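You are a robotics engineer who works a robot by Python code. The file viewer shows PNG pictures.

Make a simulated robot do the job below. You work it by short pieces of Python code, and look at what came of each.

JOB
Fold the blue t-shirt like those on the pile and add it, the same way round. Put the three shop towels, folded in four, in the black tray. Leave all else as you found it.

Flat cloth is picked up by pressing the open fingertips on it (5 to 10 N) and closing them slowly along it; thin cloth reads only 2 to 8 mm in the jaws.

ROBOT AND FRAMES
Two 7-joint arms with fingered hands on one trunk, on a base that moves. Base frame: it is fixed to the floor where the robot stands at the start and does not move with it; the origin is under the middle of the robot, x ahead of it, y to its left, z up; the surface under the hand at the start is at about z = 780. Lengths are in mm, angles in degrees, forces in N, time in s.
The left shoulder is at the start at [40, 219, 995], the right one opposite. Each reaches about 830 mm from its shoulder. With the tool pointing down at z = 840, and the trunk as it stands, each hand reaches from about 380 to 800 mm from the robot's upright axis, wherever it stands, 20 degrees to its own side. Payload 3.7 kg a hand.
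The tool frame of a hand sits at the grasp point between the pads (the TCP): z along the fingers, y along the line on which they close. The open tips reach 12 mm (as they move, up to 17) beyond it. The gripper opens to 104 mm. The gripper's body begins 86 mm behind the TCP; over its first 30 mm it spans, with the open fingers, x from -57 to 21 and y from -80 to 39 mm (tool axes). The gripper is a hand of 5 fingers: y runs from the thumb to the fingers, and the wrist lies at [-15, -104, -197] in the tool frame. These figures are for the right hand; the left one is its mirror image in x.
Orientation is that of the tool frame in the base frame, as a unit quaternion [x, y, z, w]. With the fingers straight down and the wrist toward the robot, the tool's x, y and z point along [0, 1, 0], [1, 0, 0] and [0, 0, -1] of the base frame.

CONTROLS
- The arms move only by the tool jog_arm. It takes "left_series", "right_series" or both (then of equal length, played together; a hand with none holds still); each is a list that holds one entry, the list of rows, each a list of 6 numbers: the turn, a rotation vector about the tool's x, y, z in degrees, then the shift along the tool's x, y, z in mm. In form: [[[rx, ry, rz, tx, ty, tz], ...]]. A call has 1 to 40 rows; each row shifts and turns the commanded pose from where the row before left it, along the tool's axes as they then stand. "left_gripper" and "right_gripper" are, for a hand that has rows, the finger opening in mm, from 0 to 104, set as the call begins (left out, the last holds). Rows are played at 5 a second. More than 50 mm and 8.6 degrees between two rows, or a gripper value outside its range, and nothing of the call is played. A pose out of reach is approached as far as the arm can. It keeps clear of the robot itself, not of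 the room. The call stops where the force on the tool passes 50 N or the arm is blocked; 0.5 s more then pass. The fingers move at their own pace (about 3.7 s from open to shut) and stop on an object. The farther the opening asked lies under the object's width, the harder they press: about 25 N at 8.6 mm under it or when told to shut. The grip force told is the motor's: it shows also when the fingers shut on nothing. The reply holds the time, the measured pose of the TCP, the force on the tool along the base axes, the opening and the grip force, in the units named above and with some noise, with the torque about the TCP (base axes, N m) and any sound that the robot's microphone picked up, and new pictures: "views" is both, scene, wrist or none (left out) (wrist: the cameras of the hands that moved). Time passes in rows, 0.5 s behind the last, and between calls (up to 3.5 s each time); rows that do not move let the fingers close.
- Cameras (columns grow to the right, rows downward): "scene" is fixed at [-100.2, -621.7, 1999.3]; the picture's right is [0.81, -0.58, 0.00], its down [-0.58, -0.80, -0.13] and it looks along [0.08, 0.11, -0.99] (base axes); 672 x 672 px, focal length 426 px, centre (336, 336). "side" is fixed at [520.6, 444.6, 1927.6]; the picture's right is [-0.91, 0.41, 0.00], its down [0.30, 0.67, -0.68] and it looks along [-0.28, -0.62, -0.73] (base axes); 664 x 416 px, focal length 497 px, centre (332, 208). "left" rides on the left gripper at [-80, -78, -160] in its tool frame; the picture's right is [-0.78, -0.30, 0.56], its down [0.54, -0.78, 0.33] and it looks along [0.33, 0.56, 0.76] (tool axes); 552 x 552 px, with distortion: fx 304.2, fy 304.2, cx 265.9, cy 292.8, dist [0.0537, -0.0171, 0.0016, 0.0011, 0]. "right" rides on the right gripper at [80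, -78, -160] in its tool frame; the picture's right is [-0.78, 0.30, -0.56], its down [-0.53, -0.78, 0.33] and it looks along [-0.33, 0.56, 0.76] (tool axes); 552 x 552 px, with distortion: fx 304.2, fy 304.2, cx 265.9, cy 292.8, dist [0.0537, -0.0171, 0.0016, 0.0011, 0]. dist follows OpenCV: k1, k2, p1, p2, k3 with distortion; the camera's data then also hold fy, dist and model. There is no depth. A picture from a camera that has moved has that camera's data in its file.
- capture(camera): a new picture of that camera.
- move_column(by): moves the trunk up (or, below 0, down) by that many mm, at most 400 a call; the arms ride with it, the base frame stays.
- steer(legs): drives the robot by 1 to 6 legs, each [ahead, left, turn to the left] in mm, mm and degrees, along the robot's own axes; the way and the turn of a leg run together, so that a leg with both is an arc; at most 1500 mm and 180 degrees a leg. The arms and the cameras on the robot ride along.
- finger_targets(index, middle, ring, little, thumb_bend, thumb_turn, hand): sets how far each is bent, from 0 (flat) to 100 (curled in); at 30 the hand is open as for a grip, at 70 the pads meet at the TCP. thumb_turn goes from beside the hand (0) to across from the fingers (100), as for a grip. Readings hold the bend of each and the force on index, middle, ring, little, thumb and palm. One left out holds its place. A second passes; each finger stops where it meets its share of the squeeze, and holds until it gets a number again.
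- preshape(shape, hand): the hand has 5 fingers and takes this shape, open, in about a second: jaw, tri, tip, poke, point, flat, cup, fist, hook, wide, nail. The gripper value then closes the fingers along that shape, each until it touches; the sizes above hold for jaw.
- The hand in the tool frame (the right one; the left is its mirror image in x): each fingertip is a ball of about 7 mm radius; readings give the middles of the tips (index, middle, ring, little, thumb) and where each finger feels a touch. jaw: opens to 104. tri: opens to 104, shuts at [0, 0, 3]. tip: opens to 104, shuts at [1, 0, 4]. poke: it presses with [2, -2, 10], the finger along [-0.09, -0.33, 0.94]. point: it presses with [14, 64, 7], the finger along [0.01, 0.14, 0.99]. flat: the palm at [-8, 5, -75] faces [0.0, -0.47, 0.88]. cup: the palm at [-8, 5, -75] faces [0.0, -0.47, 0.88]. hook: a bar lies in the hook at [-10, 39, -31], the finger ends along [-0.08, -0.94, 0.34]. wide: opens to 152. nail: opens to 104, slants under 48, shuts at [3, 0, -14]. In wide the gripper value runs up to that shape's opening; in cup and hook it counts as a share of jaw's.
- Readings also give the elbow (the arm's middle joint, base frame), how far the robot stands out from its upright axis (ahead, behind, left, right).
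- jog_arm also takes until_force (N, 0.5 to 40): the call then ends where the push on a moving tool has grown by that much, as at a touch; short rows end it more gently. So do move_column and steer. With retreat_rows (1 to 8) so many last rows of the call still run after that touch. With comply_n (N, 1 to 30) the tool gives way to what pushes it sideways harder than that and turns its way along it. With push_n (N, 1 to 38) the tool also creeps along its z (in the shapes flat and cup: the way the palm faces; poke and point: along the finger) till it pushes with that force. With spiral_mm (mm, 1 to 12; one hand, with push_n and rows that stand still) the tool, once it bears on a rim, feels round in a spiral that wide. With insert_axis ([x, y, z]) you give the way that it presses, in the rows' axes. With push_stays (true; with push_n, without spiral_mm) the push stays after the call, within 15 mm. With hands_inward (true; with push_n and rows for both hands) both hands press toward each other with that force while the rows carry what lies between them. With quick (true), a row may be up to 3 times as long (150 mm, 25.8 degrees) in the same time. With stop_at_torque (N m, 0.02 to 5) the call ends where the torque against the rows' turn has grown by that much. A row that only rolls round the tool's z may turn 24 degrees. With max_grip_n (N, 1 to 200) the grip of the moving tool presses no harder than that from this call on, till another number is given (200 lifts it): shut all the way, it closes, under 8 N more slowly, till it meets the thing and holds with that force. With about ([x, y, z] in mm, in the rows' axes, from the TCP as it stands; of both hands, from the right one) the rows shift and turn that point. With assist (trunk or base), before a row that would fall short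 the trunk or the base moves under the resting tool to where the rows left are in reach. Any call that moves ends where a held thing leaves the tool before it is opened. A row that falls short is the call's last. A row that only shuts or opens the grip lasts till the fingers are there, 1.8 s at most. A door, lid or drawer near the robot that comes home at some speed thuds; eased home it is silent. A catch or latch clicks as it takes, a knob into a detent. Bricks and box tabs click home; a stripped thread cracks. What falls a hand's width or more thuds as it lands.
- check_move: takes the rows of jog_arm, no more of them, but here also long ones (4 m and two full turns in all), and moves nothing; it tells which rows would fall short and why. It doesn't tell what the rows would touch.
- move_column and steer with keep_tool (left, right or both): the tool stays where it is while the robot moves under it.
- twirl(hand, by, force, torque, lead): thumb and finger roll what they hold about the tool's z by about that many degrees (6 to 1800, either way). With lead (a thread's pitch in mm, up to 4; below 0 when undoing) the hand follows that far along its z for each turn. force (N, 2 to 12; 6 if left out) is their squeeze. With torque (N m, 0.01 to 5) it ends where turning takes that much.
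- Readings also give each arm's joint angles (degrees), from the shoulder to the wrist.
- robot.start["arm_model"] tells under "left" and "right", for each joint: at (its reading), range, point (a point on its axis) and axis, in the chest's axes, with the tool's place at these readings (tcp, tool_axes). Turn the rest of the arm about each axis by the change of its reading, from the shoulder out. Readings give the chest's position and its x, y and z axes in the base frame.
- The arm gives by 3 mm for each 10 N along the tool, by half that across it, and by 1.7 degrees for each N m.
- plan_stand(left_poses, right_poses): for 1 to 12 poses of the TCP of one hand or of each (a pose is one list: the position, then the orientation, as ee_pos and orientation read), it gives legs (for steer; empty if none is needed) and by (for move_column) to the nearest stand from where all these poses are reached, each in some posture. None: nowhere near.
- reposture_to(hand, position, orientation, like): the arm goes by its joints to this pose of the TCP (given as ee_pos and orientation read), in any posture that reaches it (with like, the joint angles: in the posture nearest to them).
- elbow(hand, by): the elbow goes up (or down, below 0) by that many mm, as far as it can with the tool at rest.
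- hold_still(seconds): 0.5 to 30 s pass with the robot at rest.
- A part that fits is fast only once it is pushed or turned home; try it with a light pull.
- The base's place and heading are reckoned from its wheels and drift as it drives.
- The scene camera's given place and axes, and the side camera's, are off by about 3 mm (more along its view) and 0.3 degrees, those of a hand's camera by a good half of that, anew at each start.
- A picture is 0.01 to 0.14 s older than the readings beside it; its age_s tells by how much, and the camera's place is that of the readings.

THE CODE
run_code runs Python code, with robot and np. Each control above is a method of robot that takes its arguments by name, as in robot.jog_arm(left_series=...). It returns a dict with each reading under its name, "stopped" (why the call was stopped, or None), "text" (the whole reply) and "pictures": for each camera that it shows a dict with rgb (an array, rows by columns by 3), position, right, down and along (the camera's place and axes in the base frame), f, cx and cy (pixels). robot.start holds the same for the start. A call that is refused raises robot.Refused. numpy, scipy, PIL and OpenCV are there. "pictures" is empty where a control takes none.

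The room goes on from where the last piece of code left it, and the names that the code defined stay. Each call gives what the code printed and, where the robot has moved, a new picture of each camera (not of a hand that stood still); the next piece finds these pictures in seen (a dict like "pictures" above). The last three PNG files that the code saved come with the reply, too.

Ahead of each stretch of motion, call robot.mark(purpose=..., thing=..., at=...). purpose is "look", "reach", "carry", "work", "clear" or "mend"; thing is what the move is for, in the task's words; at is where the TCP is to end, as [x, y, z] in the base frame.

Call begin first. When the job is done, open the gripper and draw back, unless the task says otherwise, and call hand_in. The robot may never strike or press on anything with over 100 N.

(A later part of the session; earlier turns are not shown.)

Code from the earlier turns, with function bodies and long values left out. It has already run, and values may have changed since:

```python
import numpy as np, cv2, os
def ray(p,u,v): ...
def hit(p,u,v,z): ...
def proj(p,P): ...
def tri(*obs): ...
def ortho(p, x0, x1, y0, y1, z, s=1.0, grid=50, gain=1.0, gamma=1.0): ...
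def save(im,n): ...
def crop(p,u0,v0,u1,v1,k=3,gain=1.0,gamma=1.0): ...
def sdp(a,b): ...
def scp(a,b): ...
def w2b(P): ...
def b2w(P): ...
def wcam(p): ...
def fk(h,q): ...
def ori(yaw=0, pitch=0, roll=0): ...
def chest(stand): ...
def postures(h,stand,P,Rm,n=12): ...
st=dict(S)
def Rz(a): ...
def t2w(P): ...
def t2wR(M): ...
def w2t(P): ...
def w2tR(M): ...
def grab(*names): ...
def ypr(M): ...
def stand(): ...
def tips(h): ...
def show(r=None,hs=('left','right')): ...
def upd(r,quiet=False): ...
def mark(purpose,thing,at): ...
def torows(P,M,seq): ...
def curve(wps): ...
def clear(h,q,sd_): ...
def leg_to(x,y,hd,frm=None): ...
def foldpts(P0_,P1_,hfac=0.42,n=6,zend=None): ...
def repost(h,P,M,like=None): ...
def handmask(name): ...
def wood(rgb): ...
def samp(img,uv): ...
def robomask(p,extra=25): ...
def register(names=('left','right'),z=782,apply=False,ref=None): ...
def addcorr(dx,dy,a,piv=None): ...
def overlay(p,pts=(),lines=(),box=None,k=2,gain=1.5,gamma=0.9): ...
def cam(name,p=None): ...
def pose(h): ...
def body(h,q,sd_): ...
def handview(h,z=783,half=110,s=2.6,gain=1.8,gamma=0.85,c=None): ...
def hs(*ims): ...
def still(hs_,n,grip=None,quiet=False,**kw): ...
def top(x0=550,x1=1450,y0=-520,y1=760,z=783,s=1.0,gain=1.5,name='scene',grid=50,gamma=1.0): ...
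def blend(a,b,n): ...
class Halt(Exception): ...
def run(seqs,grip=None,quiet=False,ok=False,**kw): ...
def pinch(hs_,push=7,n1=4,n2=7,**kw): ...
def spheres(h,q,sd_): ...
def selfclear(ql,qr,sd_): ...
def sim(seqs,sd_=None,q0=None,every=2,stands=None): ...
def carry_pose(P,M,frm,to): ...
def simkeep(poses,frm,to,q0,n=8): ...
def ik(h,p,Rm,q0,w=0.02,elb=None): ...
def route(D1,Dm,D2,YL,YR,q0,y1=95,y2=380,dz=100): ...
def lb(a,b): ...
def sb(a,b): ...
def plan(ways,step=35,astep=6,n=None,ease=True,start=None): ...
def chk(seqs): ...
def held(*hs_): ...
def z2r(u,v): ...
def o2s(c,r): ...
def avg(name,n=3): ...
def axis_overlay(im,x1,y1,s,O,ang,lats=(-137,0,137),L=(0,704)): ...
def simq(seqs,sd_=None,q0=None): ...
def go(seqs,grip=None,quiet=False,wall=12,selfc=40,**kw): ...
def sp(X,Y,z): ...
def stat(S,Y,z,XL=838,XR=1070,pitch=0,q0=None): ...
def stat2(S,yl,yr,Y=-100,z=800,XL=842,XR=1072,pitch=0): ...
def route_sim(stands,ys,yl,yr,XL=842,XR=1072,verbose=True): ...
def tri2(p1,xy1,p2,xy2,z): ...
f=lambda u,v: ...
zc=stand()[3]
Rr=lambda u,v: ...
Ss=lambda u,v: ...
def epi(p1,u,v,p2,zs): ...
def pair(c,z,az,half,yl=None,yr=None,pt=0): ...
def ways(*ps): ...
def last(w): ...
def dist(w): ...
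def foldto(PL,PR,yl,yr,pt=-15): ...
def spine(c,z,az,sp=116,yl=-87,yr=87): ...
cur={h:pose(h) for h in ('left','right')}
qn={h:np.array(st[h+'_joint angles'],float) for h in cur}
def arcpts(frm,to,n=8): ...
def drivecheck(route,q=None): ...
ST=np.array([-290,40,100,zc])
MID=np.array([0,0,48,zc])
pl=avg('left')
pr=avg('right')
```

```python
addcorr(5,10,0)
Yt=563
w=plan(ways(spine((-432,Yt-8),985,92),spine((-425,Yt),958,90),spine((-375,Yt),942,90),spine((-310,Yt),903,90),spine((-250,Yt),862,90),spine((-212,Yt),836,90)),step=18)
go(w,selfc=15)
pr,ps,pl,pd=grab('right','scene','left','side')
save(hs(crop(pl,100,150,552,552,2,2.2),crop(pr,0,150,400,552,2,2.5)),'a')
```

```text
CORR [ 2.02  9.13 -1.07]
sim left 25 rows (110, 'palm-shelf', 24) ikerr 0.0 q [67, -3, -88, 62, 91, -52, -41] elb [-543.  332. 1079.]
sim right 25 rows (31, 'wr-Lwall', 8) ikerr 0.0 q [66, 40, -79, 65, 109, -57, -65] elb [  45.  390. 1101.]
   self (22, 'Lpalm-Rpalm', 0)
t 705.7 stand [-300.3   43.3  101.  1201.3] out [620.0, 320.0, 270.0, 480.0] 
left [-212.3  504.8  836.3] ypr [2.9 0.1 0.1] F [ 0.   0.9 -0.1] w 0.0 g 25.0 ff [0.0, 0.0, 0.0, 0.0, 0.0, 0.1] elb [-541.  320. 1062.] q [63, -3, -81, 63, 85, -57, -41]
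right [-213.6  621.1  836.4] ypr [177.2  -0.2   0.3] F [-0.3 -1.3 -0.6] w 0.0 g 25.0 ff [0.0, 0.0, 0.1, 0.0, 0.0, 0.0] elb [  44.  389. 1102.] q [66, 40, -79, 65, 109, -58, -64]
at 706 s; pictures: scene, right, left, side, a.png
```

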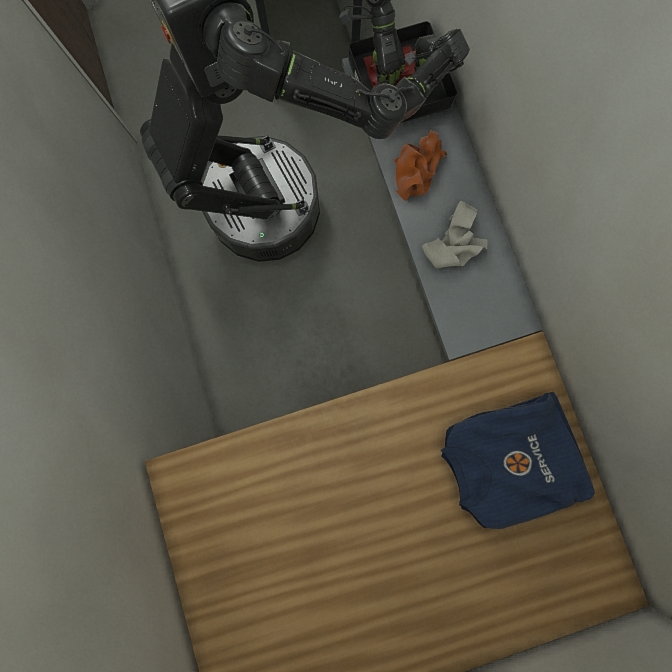

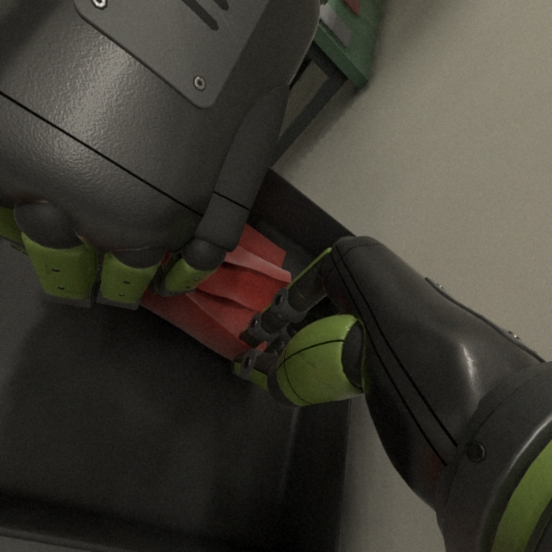

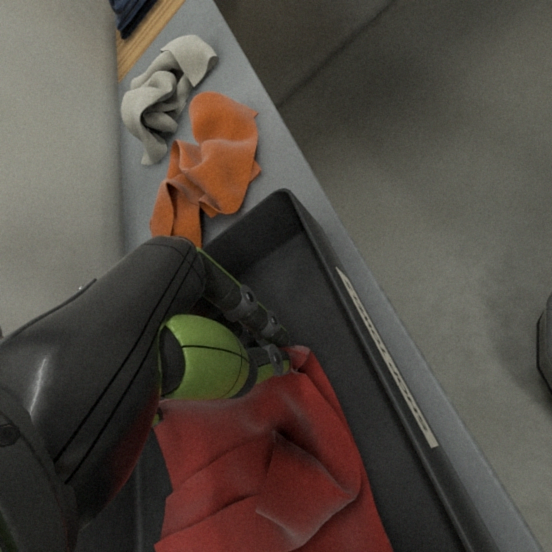

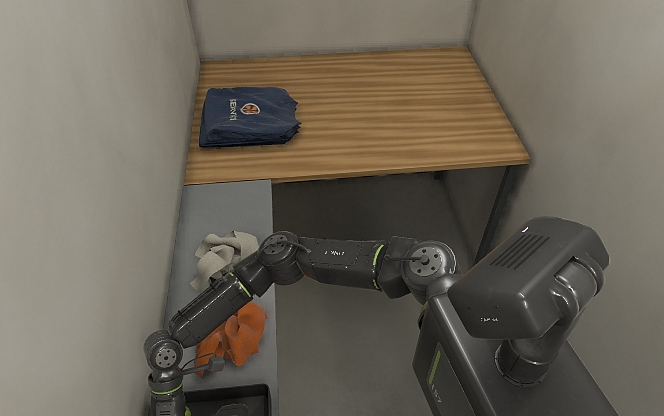

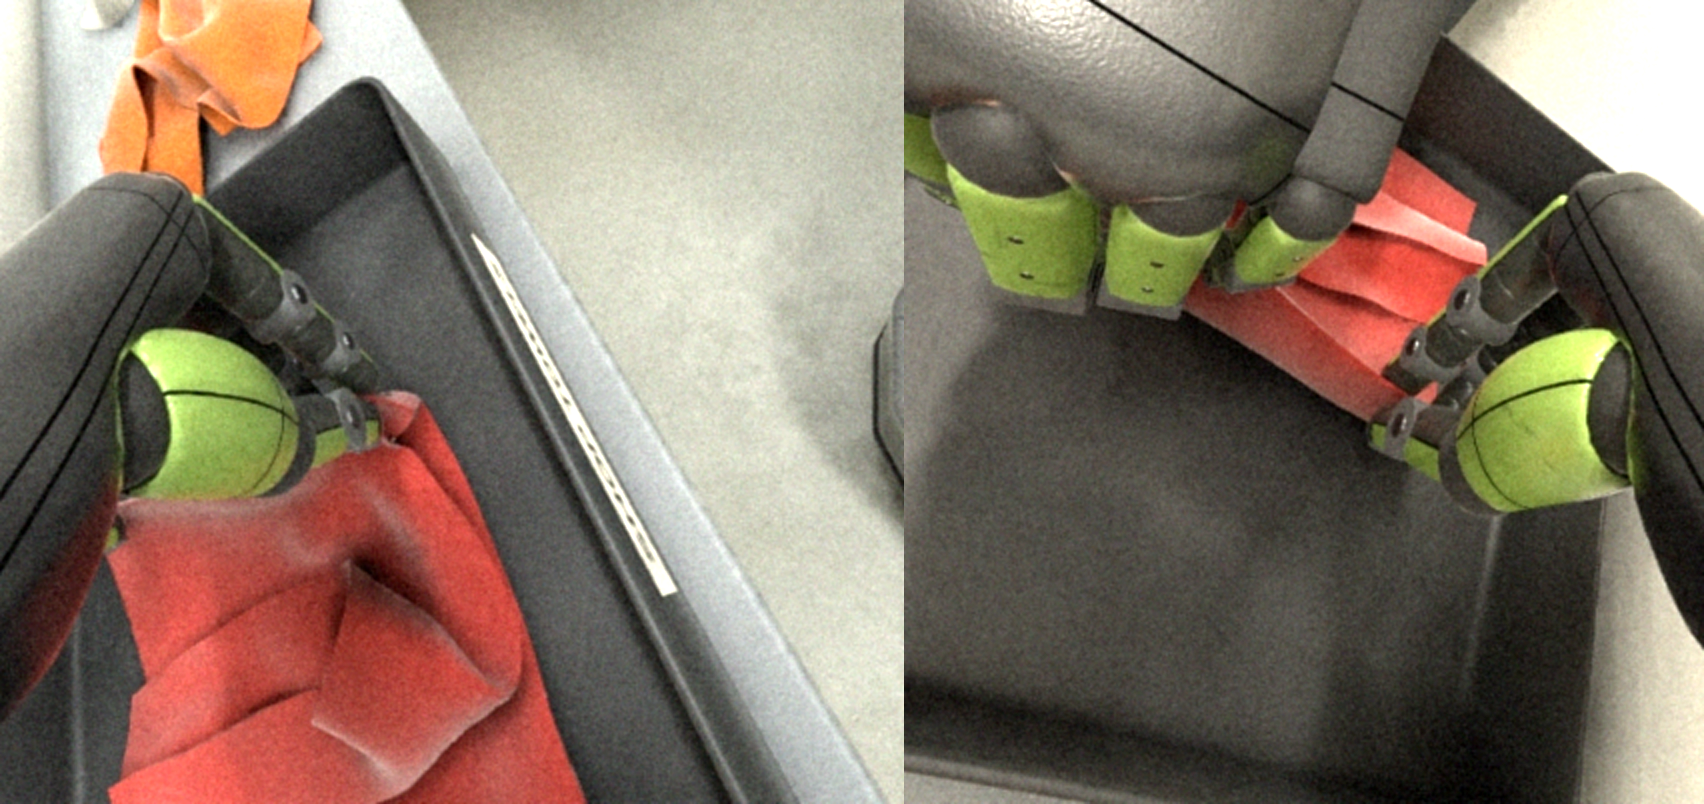

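```python
mark('mend','red shop towel',[-295,563,930])
w=plan(ways(spine((-228,Yt),880,90),spine((-262,Yt),915,90),spine((-292,Yt),930,90)),step=16)
go(w,selfc=15)
pr,ps,pl,pd=grab('right','scene','left','side')
save(hs(crop(pl,100,150,552,552,2,2.2),crop(pr,0,150,400,552,2,2.5)),'a')
```

```text
sim left 11 rows (117, 'palm-shelf', 0) ikerr 0.0 q [77, 12, -86, 79, 99, -58, -37] elb [-628.  333. 1135.]
sim right 11 rows (30, 'wr-Lwall', 0) ikerr 0.0 q [76, 34, -81, 70, 106, -61, -48] elb [  13.  417. 1142.]
   self (28, 'Lpalm-Rpalm', 2)
t 708.4 stand [-300.3   43.3  101.  1203.1] out [640.0, 310.0, 330.0, 460.0] 
left [-292.4  504.8  930.4] ypr [ 2.9  0.  -0.2] F [0.7 1.5 0.1] w 0.0 g 25.0 ff [0.2, 0.0, 0.0, 0.1, 0.1, 0.0] elb [-624.  324. 1112.] q [72, 11, -78, 79, 92, -64, -37]
right [-292.1  621.   930.5] ypr [176.8   0.2  -0.2] F [-0.  -1.6 -0.5] w 0.0 g 24.9 ff [0.0, 0.1, 0.0, 0.0, 0.0, 0.0] elb [  15.  413. 1143.] q [76, 34, -80, 71, 105, -61, -47]
at 709 s; pictures: scene, right, left, side, a.png
```

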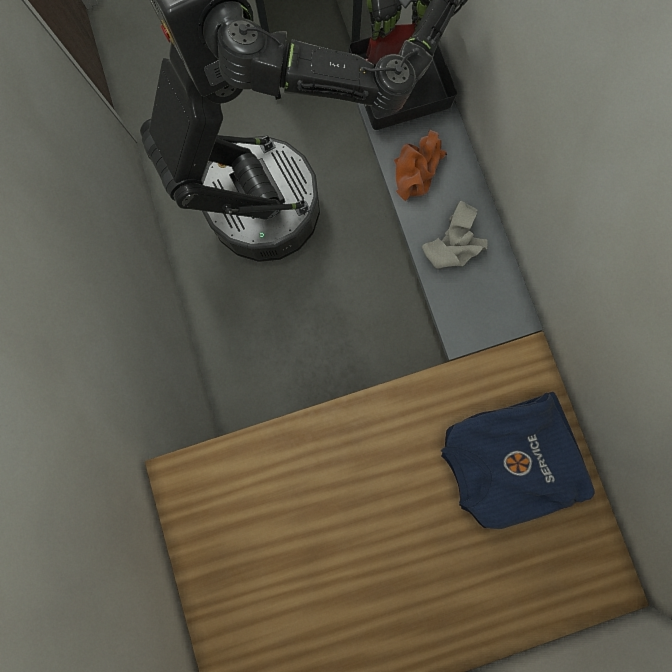

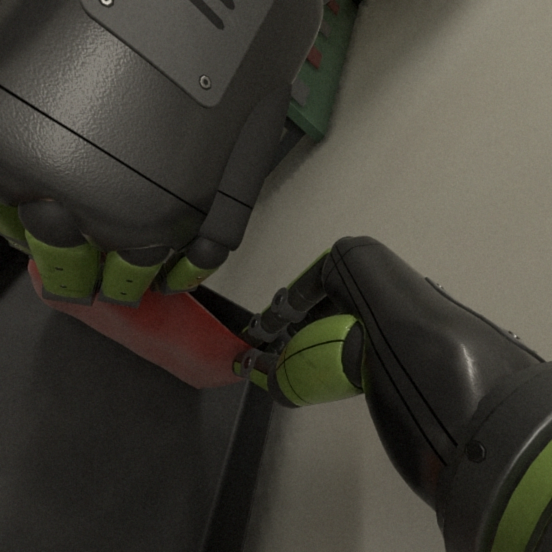

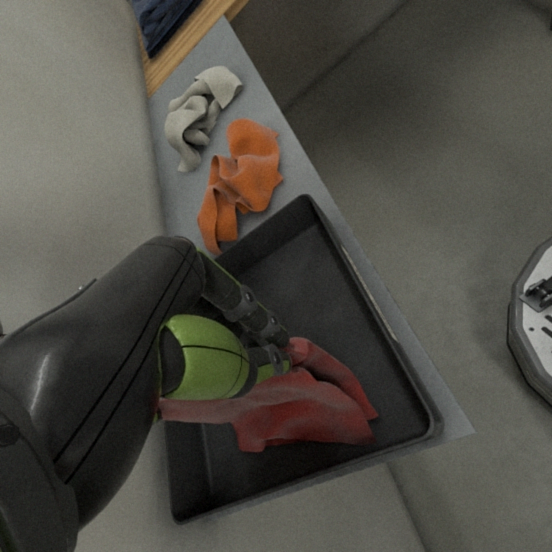

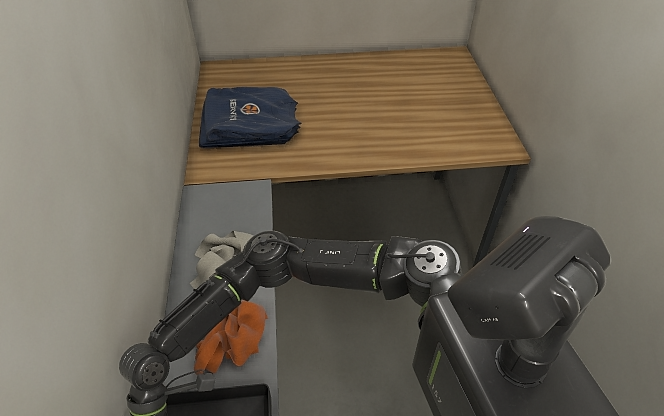

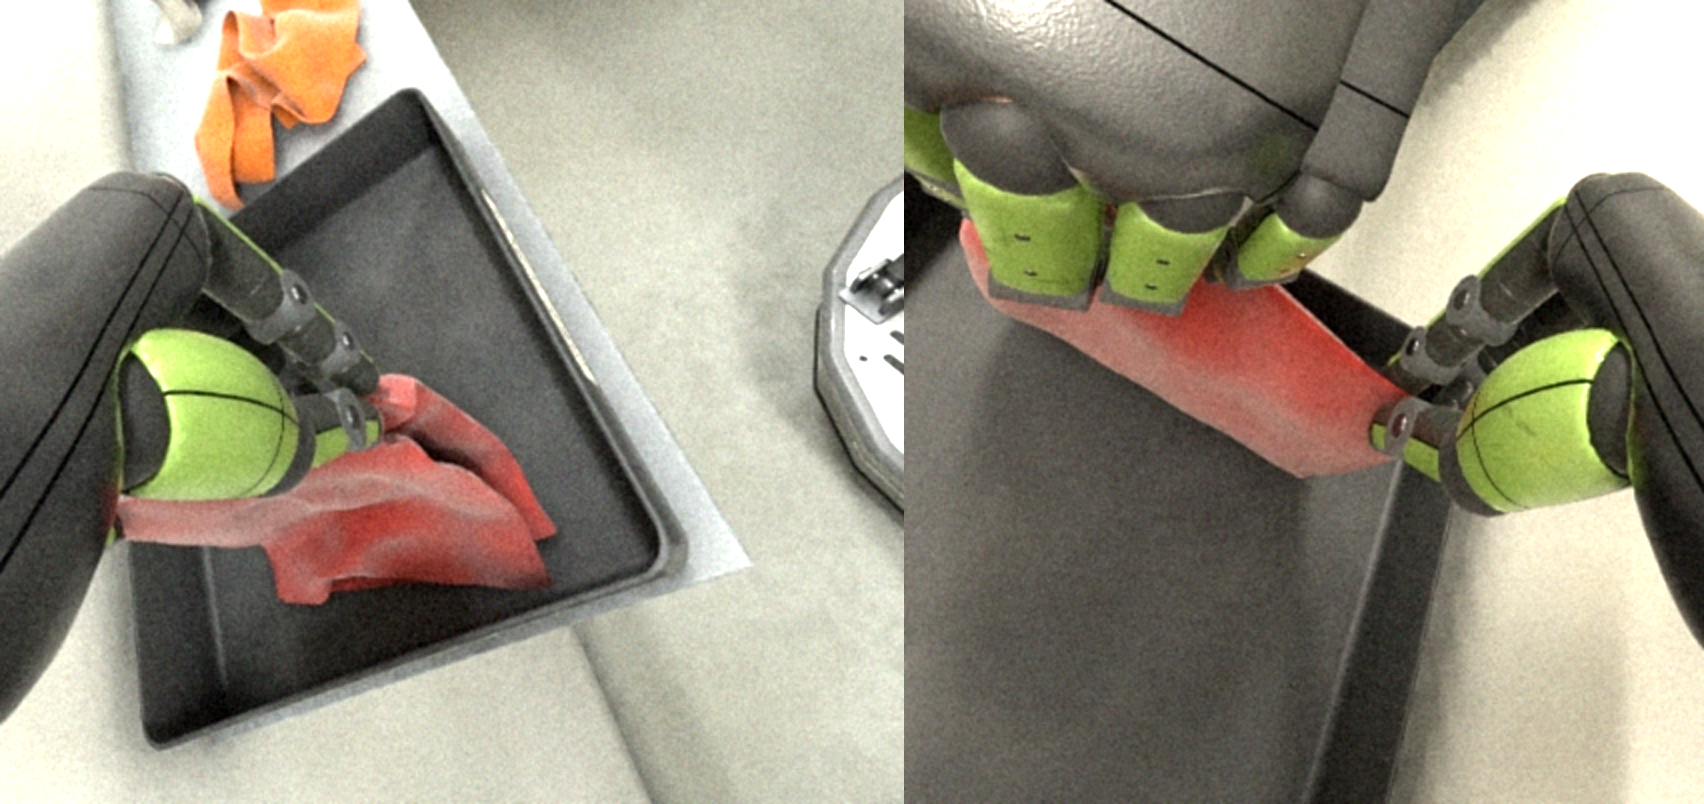

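```python
pl=avg('left',5)
save(hs(crop(pl,215,330,395,470,5,2.4),ortho(pl,-380,-240,440,680,788,3.5,20,2.4)),'a')
```

```text
at 709 s; pictures: a.png
```

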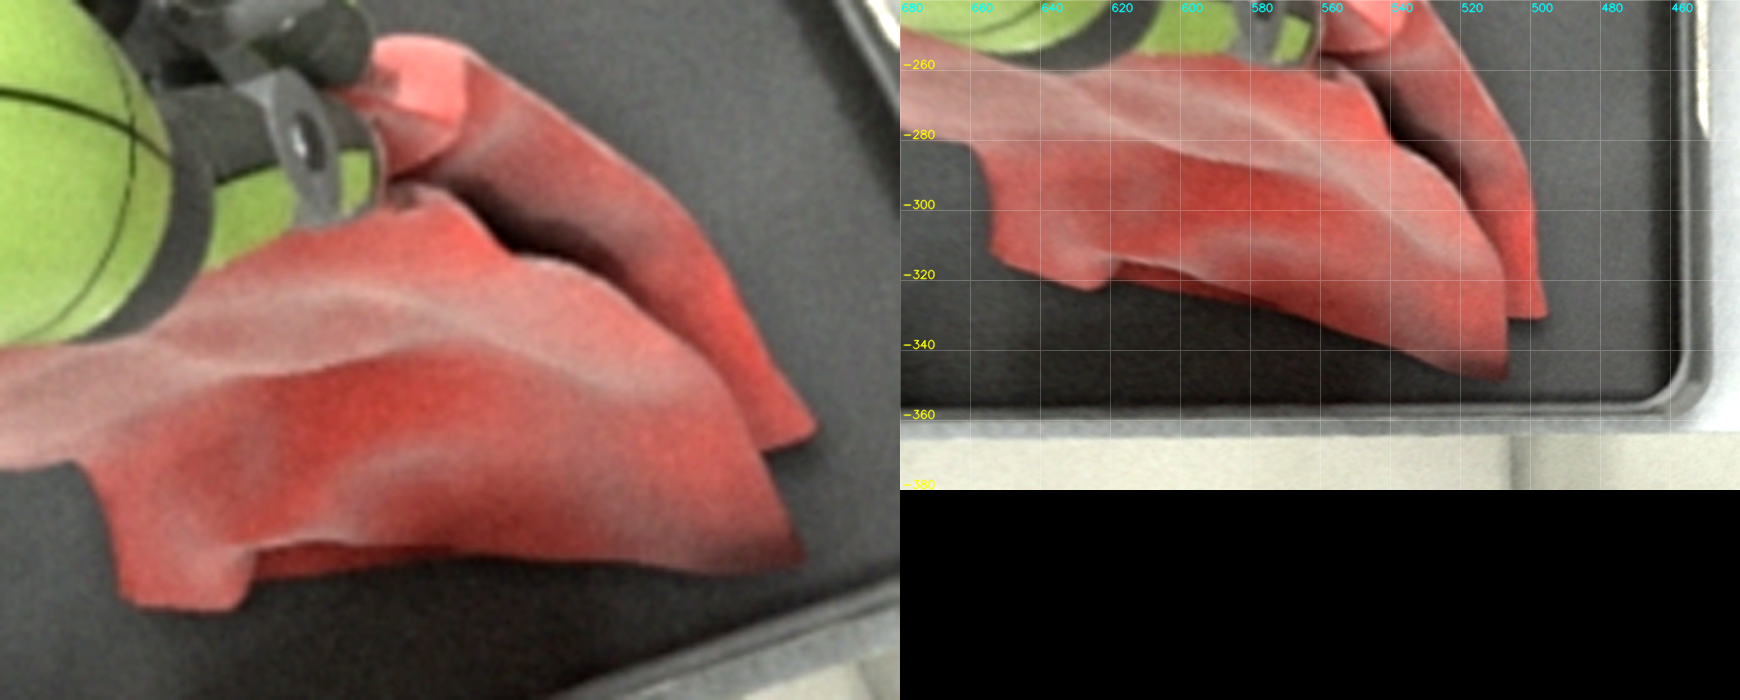

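```python
mark('carry','red shop towel',[-166,563,806])
w=plan(ways(spine((-255,Yt),917,90),spine((-208,Yt),876,90),spine((-178,Yt),832,90),spine((-166,Yt),807,90)),step=14)
go(w,selfc=15)
pr,ps,pl,pd=grab('right','scene','left','side')
save(hs(crop(pl,100,150,552,552,2,2.2),crop(pr,0,150,400,552,2,2.5)),'a')
```

```text
sim left 17 rows (81, 'palm-shelf', 16) ikerr 0.1 q [64, -13, -90, 49, 93, -49, -46] elb [-487.  327. 1072.]
sim right 17 rows (31, 'wr-Lwall', 4) ikerr 0.0 q [61, 42, -77, 60, 112, -58, -74] elb [  58.  378. 1090.]
   self (28, 'Lpalm-Rpalm', 0)
t 712.4 stand [-300.4   43.2  101.  1202.4] out [610.0, 320.0, 280.0, 490.0] 
left [-165.1  504.7  808.6] ypr [2.8 0.1 0.4] F [-0.5 -1.   5.4] w 0.0 g 25.4 ff [0.0, 0.0, 0.0, 0.1, 0.0, 0.0] elb [-488.  321. 1067.] q [63, -13, -87, 49, 90, -51, -46]
right [-165.7  620.7  808. ] ypr [176.8   0.2  -0.2] F [-0.2 -1.5  0.6] w 0.0 g 25.2 ff [0.1, 0.0, 0.0, 0.1, 0.1, 0.0] elb [  62.  373. 1089.] q [61, 43, -76, 62, 111, -58, -72]
at 713 s; pictures: scene, right, left, side, a.png
```

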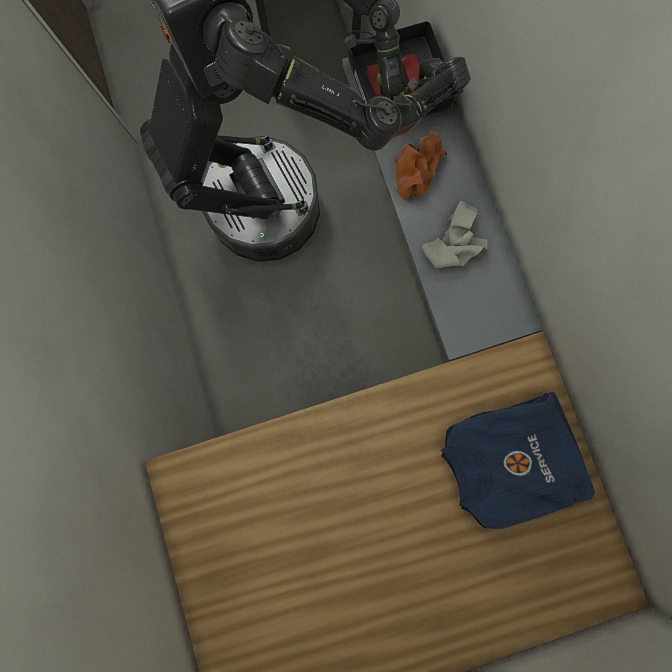

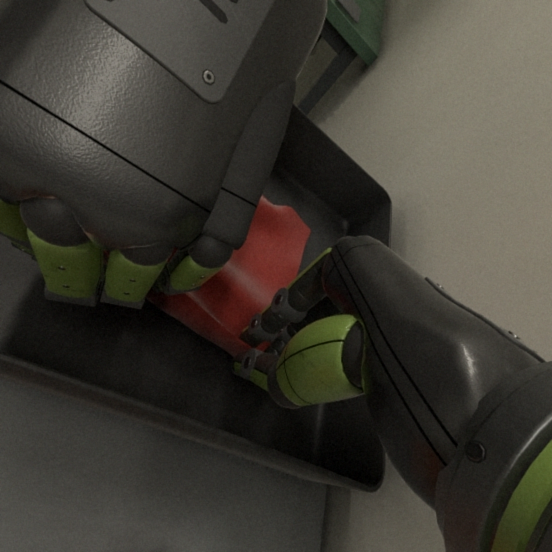

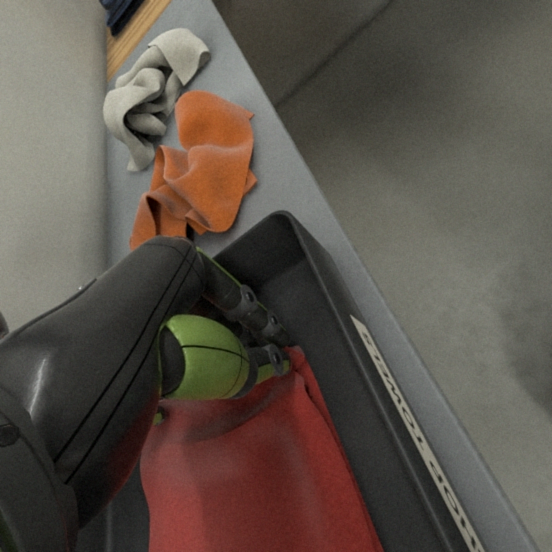

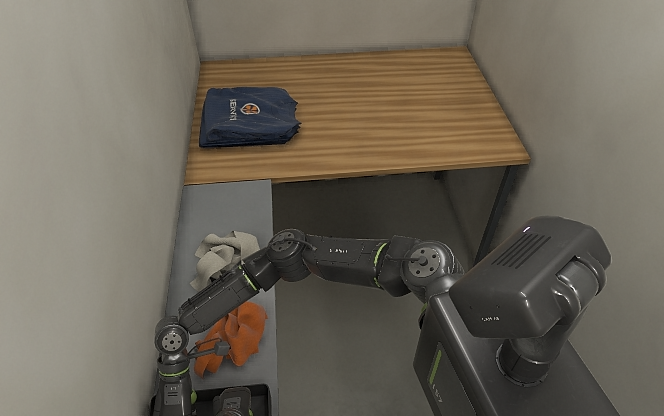

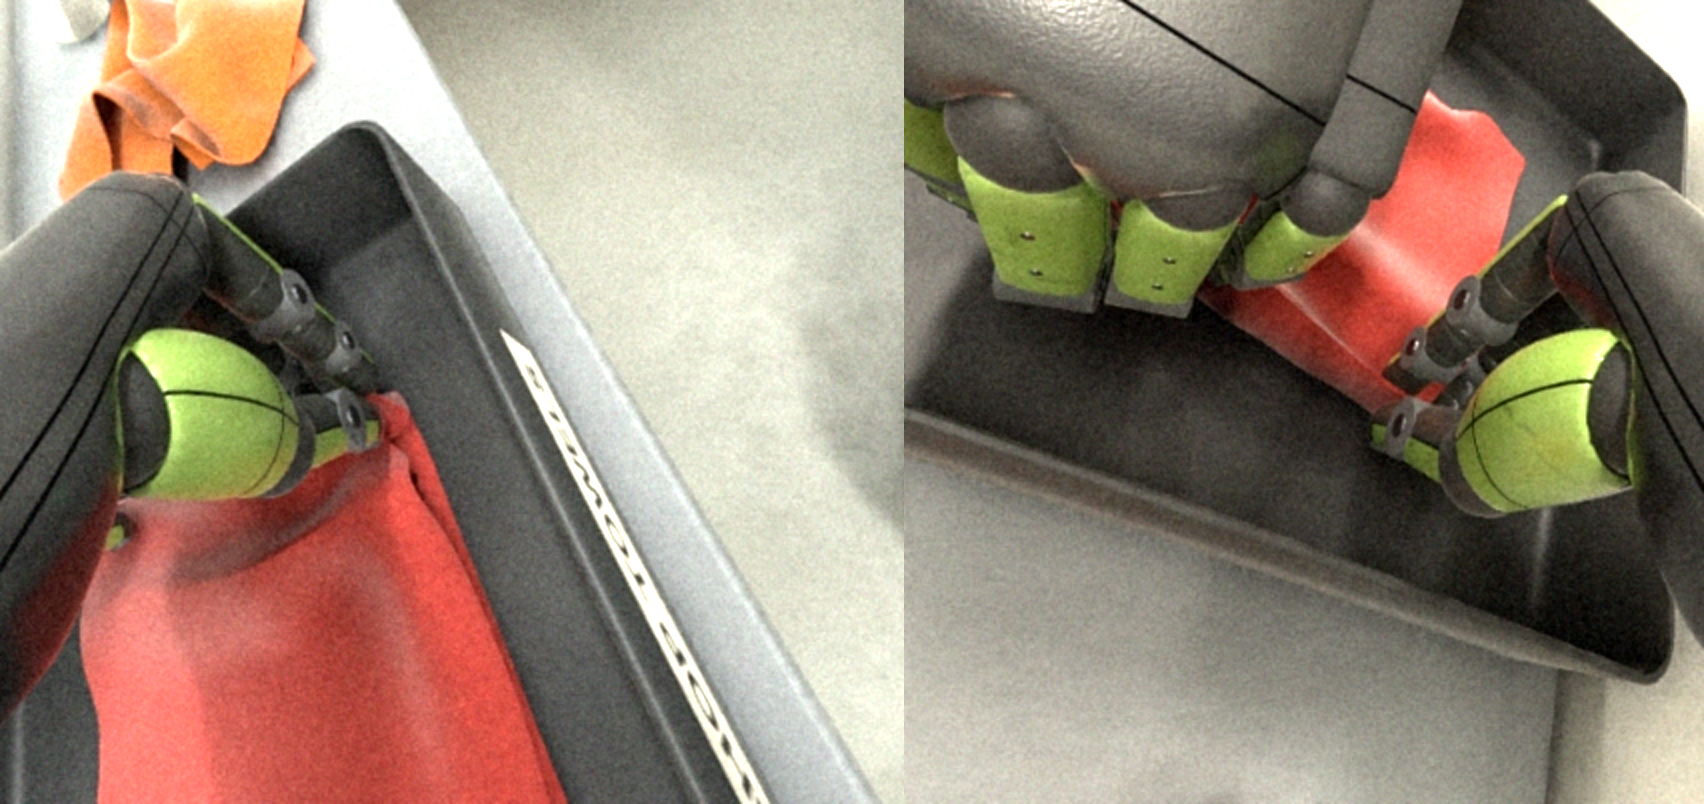

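```python
mark('clear','red shop towel',[-170,560,920])
run(plan(ways(spine((-166,Yt),811,90)),n=1),quiet=True)
still(['left','right'],4,{'left':24,'right':24},quiet=True)
go(plan(ways(spine((-164,Yt),850,90),spine((-175,Yt-3),925,90)),step=18),selfc=15)
pr,ps,pl,pd=grab('right','scene','left','side');pl=avg('left');pr=avg('right')
save(hs(ortho(pl,-370,-90,440,720,792,3,20,2.2),ortho(pr,-370,-90,440,720,792,3,20,2.5)),'a')
```

```text
sim left 9 rows (90, 'palm-shelf', 0) ikerr 0.0 q [78, -7, -89, 65, 97, -55, -32] elb [-526.  351. 1140.]
sim right 9 rows (31, 'wr-Lwall', 0) ikerr 0.0 q [72, 48, -75, 74, 110, -66, -59] elb [  83.  379. 1139.]
   self (27, 'Lpalm-Rpalm', 0)
t 717.7 stand [-300.3   43.3  101.  1202.6] out [610.0, 310.0, 280.0, 520.0] 
left [-175.5  501.5  925.3] ypr [ 3.3 -0.1 -0. ] F [ 0.   0.5 -0.1] w 24.4 g 0.0 ff [0.1, 0.0, 0.0, 0.0, 0.0, 0.1] elb [-527.  345. 1129.] q [76, -7, -85, 66, 92, -57, -31]
right [-175.   618.6  925.2] ypr [ 1.771e+02 -3.000e-01 -1.000e-01] F [-0.2 -0.7 -0.7] w 25.9 g 0.0 ff [0.0, 0.1, 0.0, 0.0, 0.0, 0.1] elb [  83.  378. 1143.] q [73, 48, -77, 74, 110, -66, -59]
at 718 s; pictures: scene, right, left, side, a.png
```

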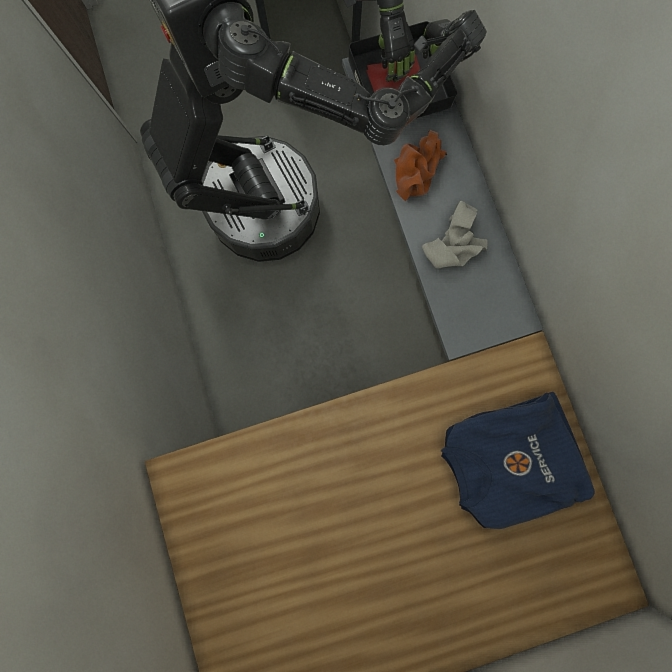

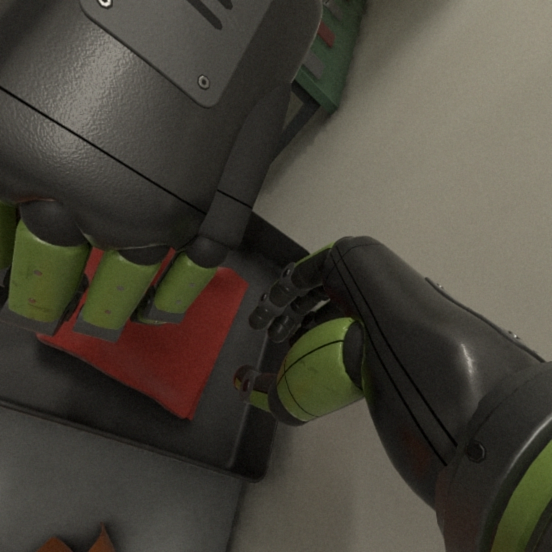

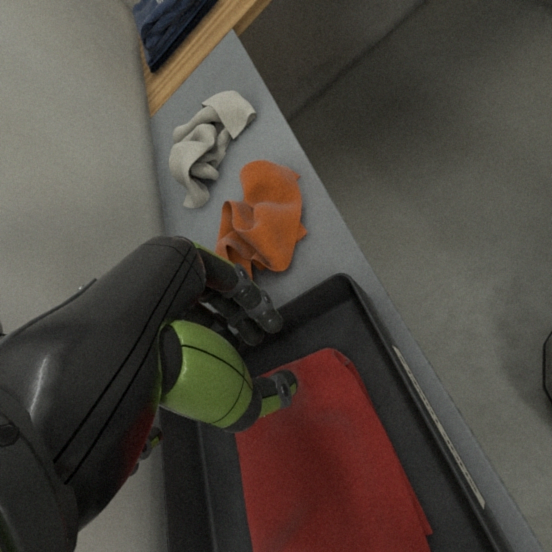

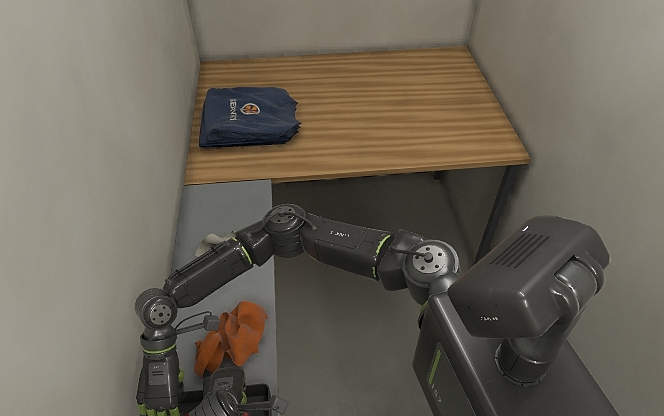

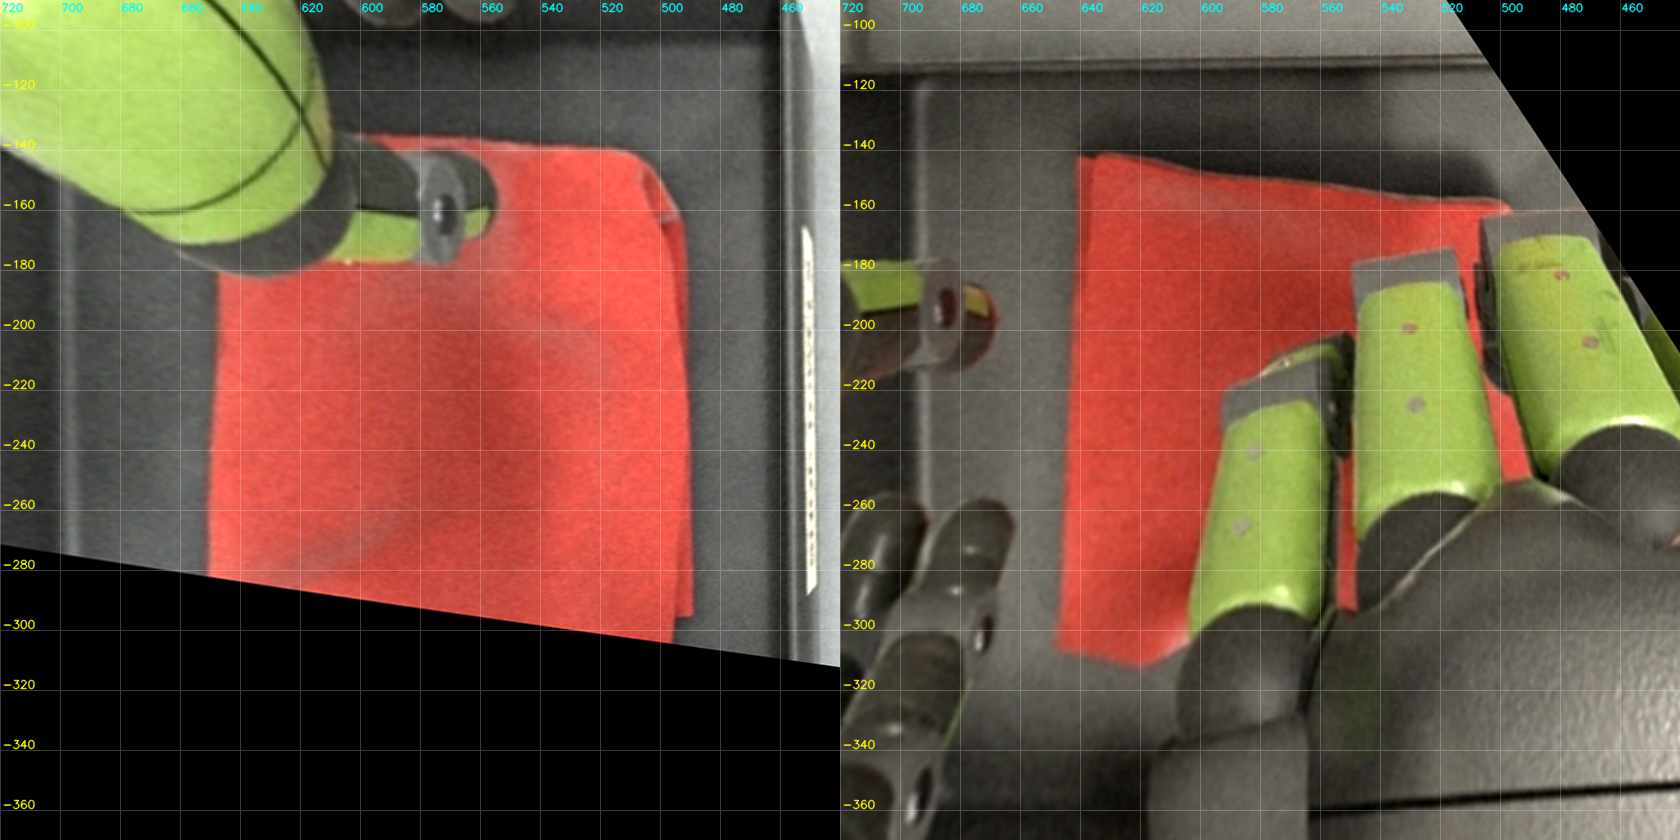

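```python
ps=avg('scene',6);pd=avg('side',6);pl=avg('left',4)
save(hs(ortho(ps,-70,190,420,670,790,3.2,20,1.6),ortho(pd,-70,190,420,670,790,3.2,20,1.5)),'a')
save(hs(crop(pl,200,145,325,290,6,1.8),ortho(pl,-70,190,420,670,790,3.2,20,1.8)),'b')
```

```text
at 718 s; pictures: a.png, b.png
```

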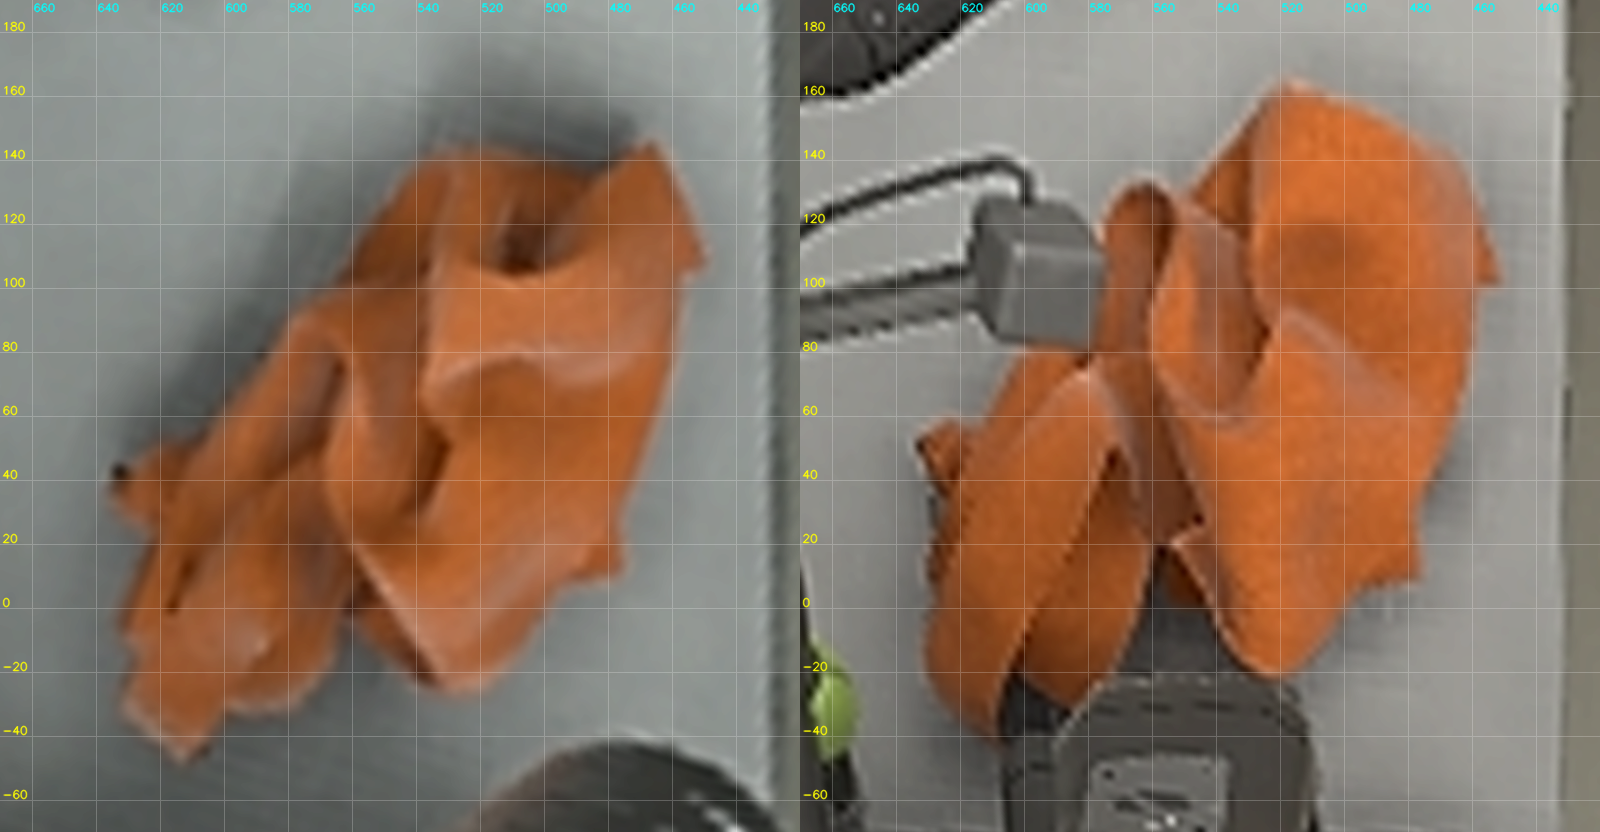

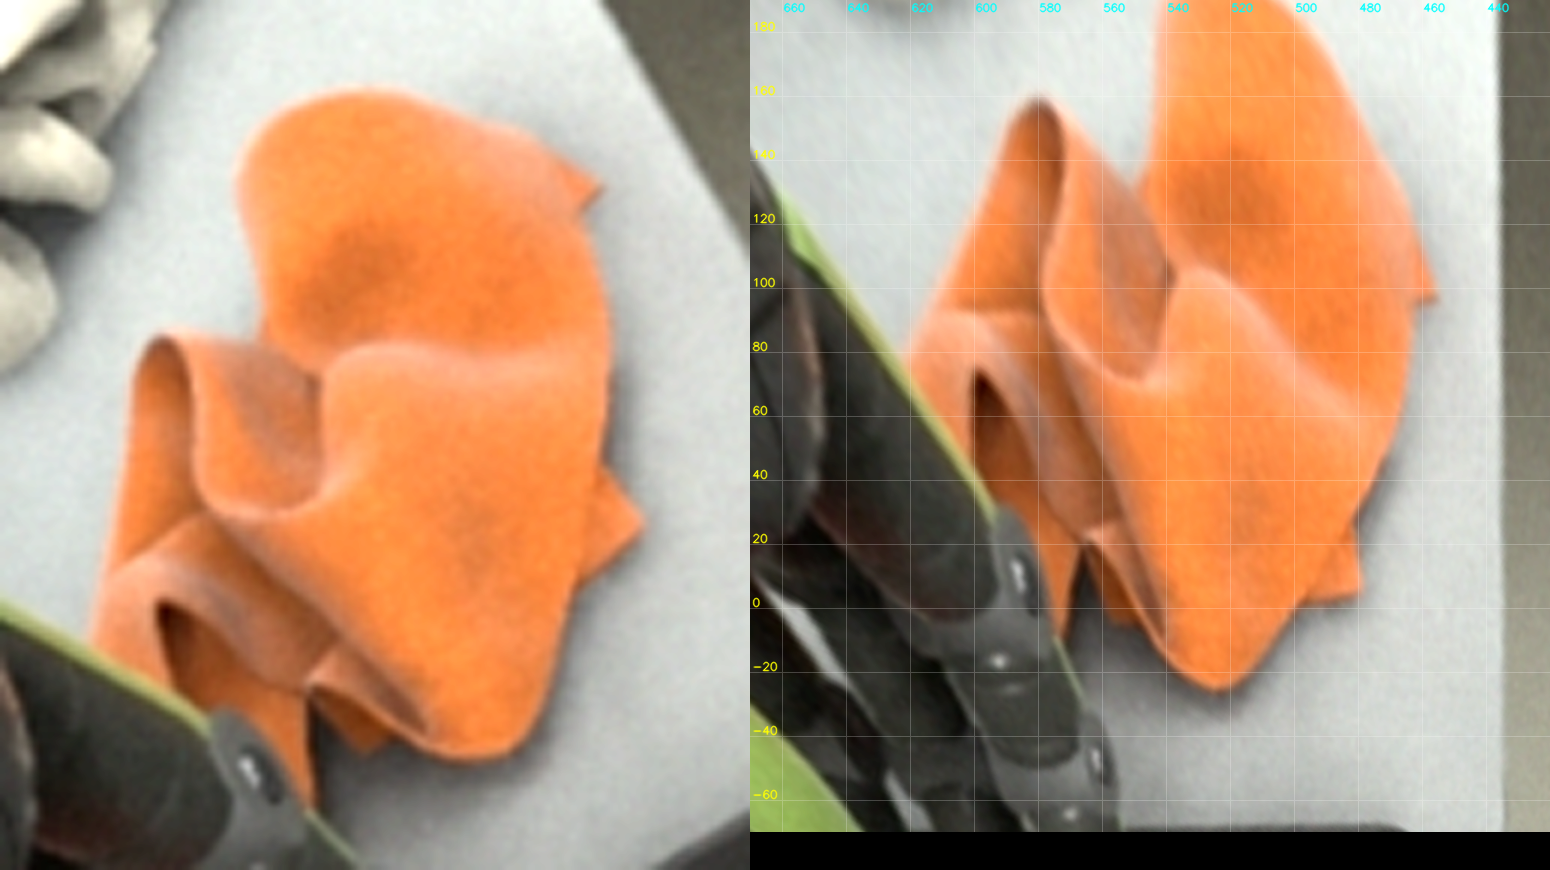

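```python
pr=avg('right',4)
print(tri2(ps,(-48,612),pd,(-43,608),790))
print(tri((pr,105,527),(ps,*proj(ps,np.array([-48,612,790.])))),tri((pr,105,527),(pd,*proj(pd,np.array([-43,608,790.])))))
save(hs(crop(pr,20,490,160,552,7,2.5),crop(ps,405,120,460,175,12,1.6)),'a')
save(crop(pd,185,325,245,385,12,1.5),'b')
```

```text
(array([-45.1, 608.2, 795.3]), [1.4, 1.4])
(array([-54.9, 614.5, 778. ]), [2.5, 2.5]) (array([-63.9, 598.2, 833.9]), [0.2, 0.2])
at 718 s; pictures: a.png, b.png
```

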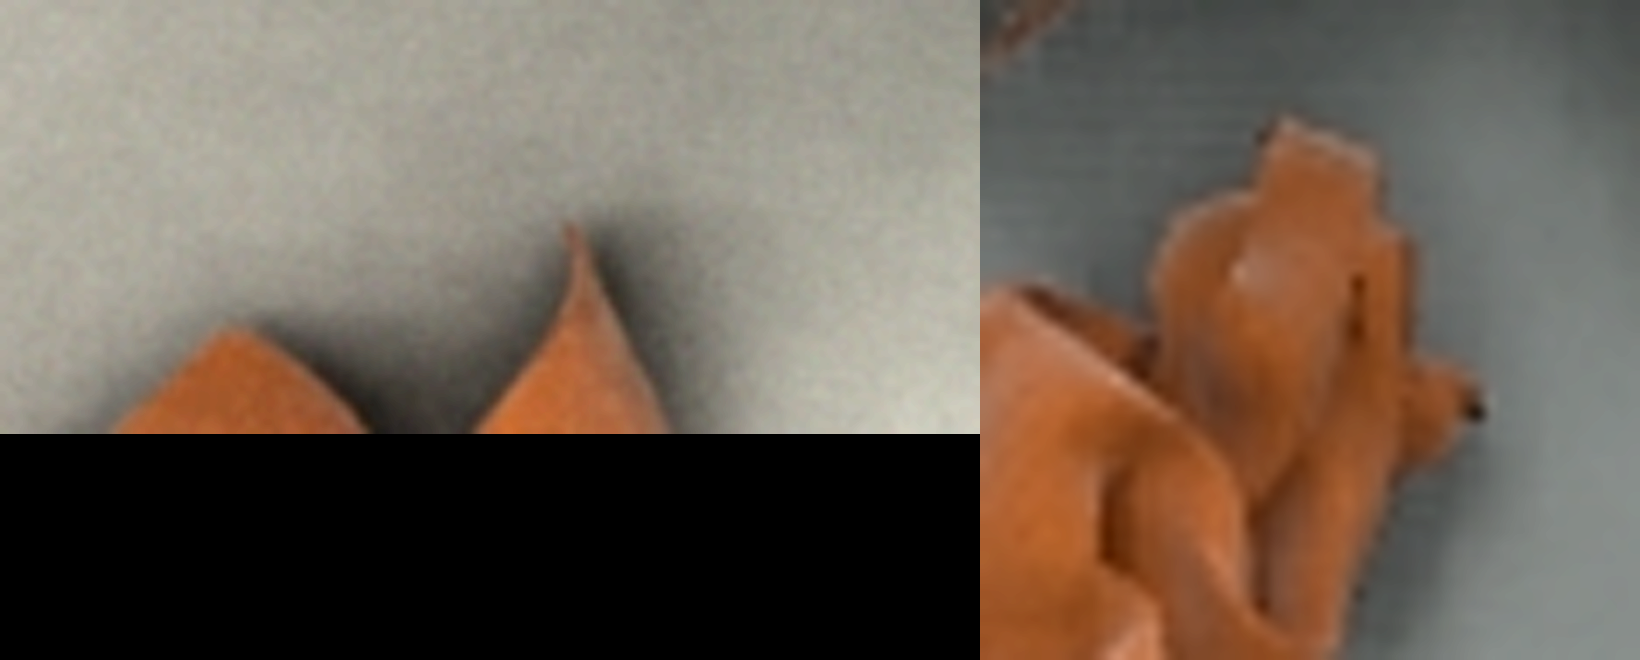

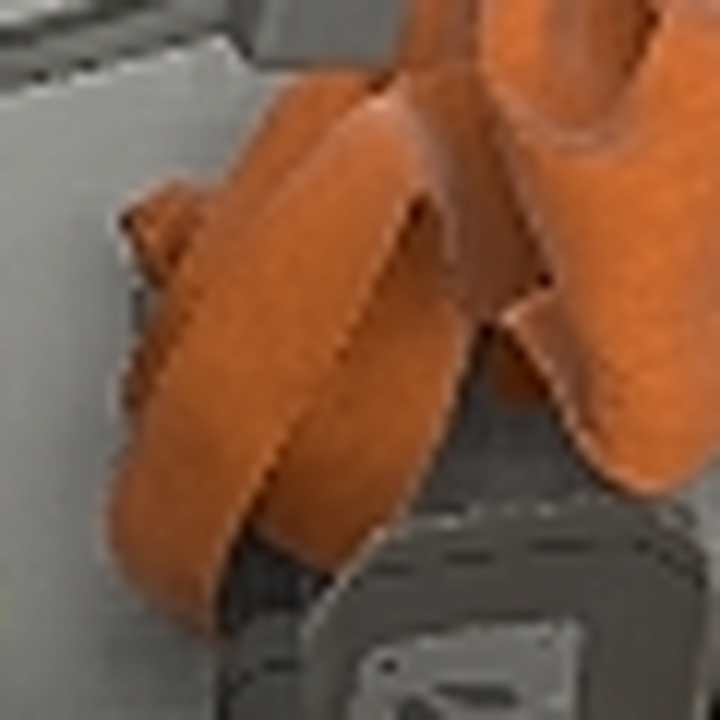

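```python
mark('reach','orange shop towel',[-36,612,800])
a1={'left':(np.array([-260,490,940.]),ori(30)),'right':(np.array([-110,612,925.]),ori(140))}
a2={'left':(np.array([-430,500,960.]),ori(85)),'right':(np.array([-45,605,890.]),ori(98))}
go(plan(ways(a1,a2),step=26),grip={'left':30,'right':30},selfc=15)
pr=avg('right',4);ps=avg('scene',4);pd=avg('side',4)
save(crop(pr,100,230,420,552,3,2.0),'a')
save(hs(handview('right',795,80,5,2.0),ortho(ps,-370,-90,440,720,795,2.8,20,2.0)),'b')
```

```text
sim left 19 rows (156, 'wr-Lwall', 0) ikerr 0.0 q [79, 31, -87, 114, 46, -77, 70] elb [-724.  283. 1152.]
sim right 19 rows (35, 'lf-Lwall', 4) ikerr 0.0 q [65, 71, -81, 104, 50, -50, 50] elb [ 172.  289. 1155.]
   self (32, 'Lpalm-Rpalm', 0)
t 722.0 stand [-300.3   43.3  101.  1202.2] out [570.0, 320.0, 430.0, 580.0] 
left [-429.6  499.9  959.4] ypr [84.9  0.2 -0.4] F [0.5 0.2 0.2] w 29.2 g 0.1 ff [0.0, 0.0, 0.0, 0.1, 0.1, 0.0] elb [-724.  276. 1150.] q [79, 32, -86, 114, 46, -77, 69]
right [-45.5 604.7 888.8] ypr [98.2 -0.1  0.2] F [-0.2 -0.7 -0.5] w 31.4 g 0.1 ff [0.1, 0.0, 0.0, 0.1, 0.1, 0.0] elb [ 172.  288. 1158.] q [67, 71, -84, 104, 51, -50, 50]
at 722 s; pictures: scene, right, left, side, a.png, b.png
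```

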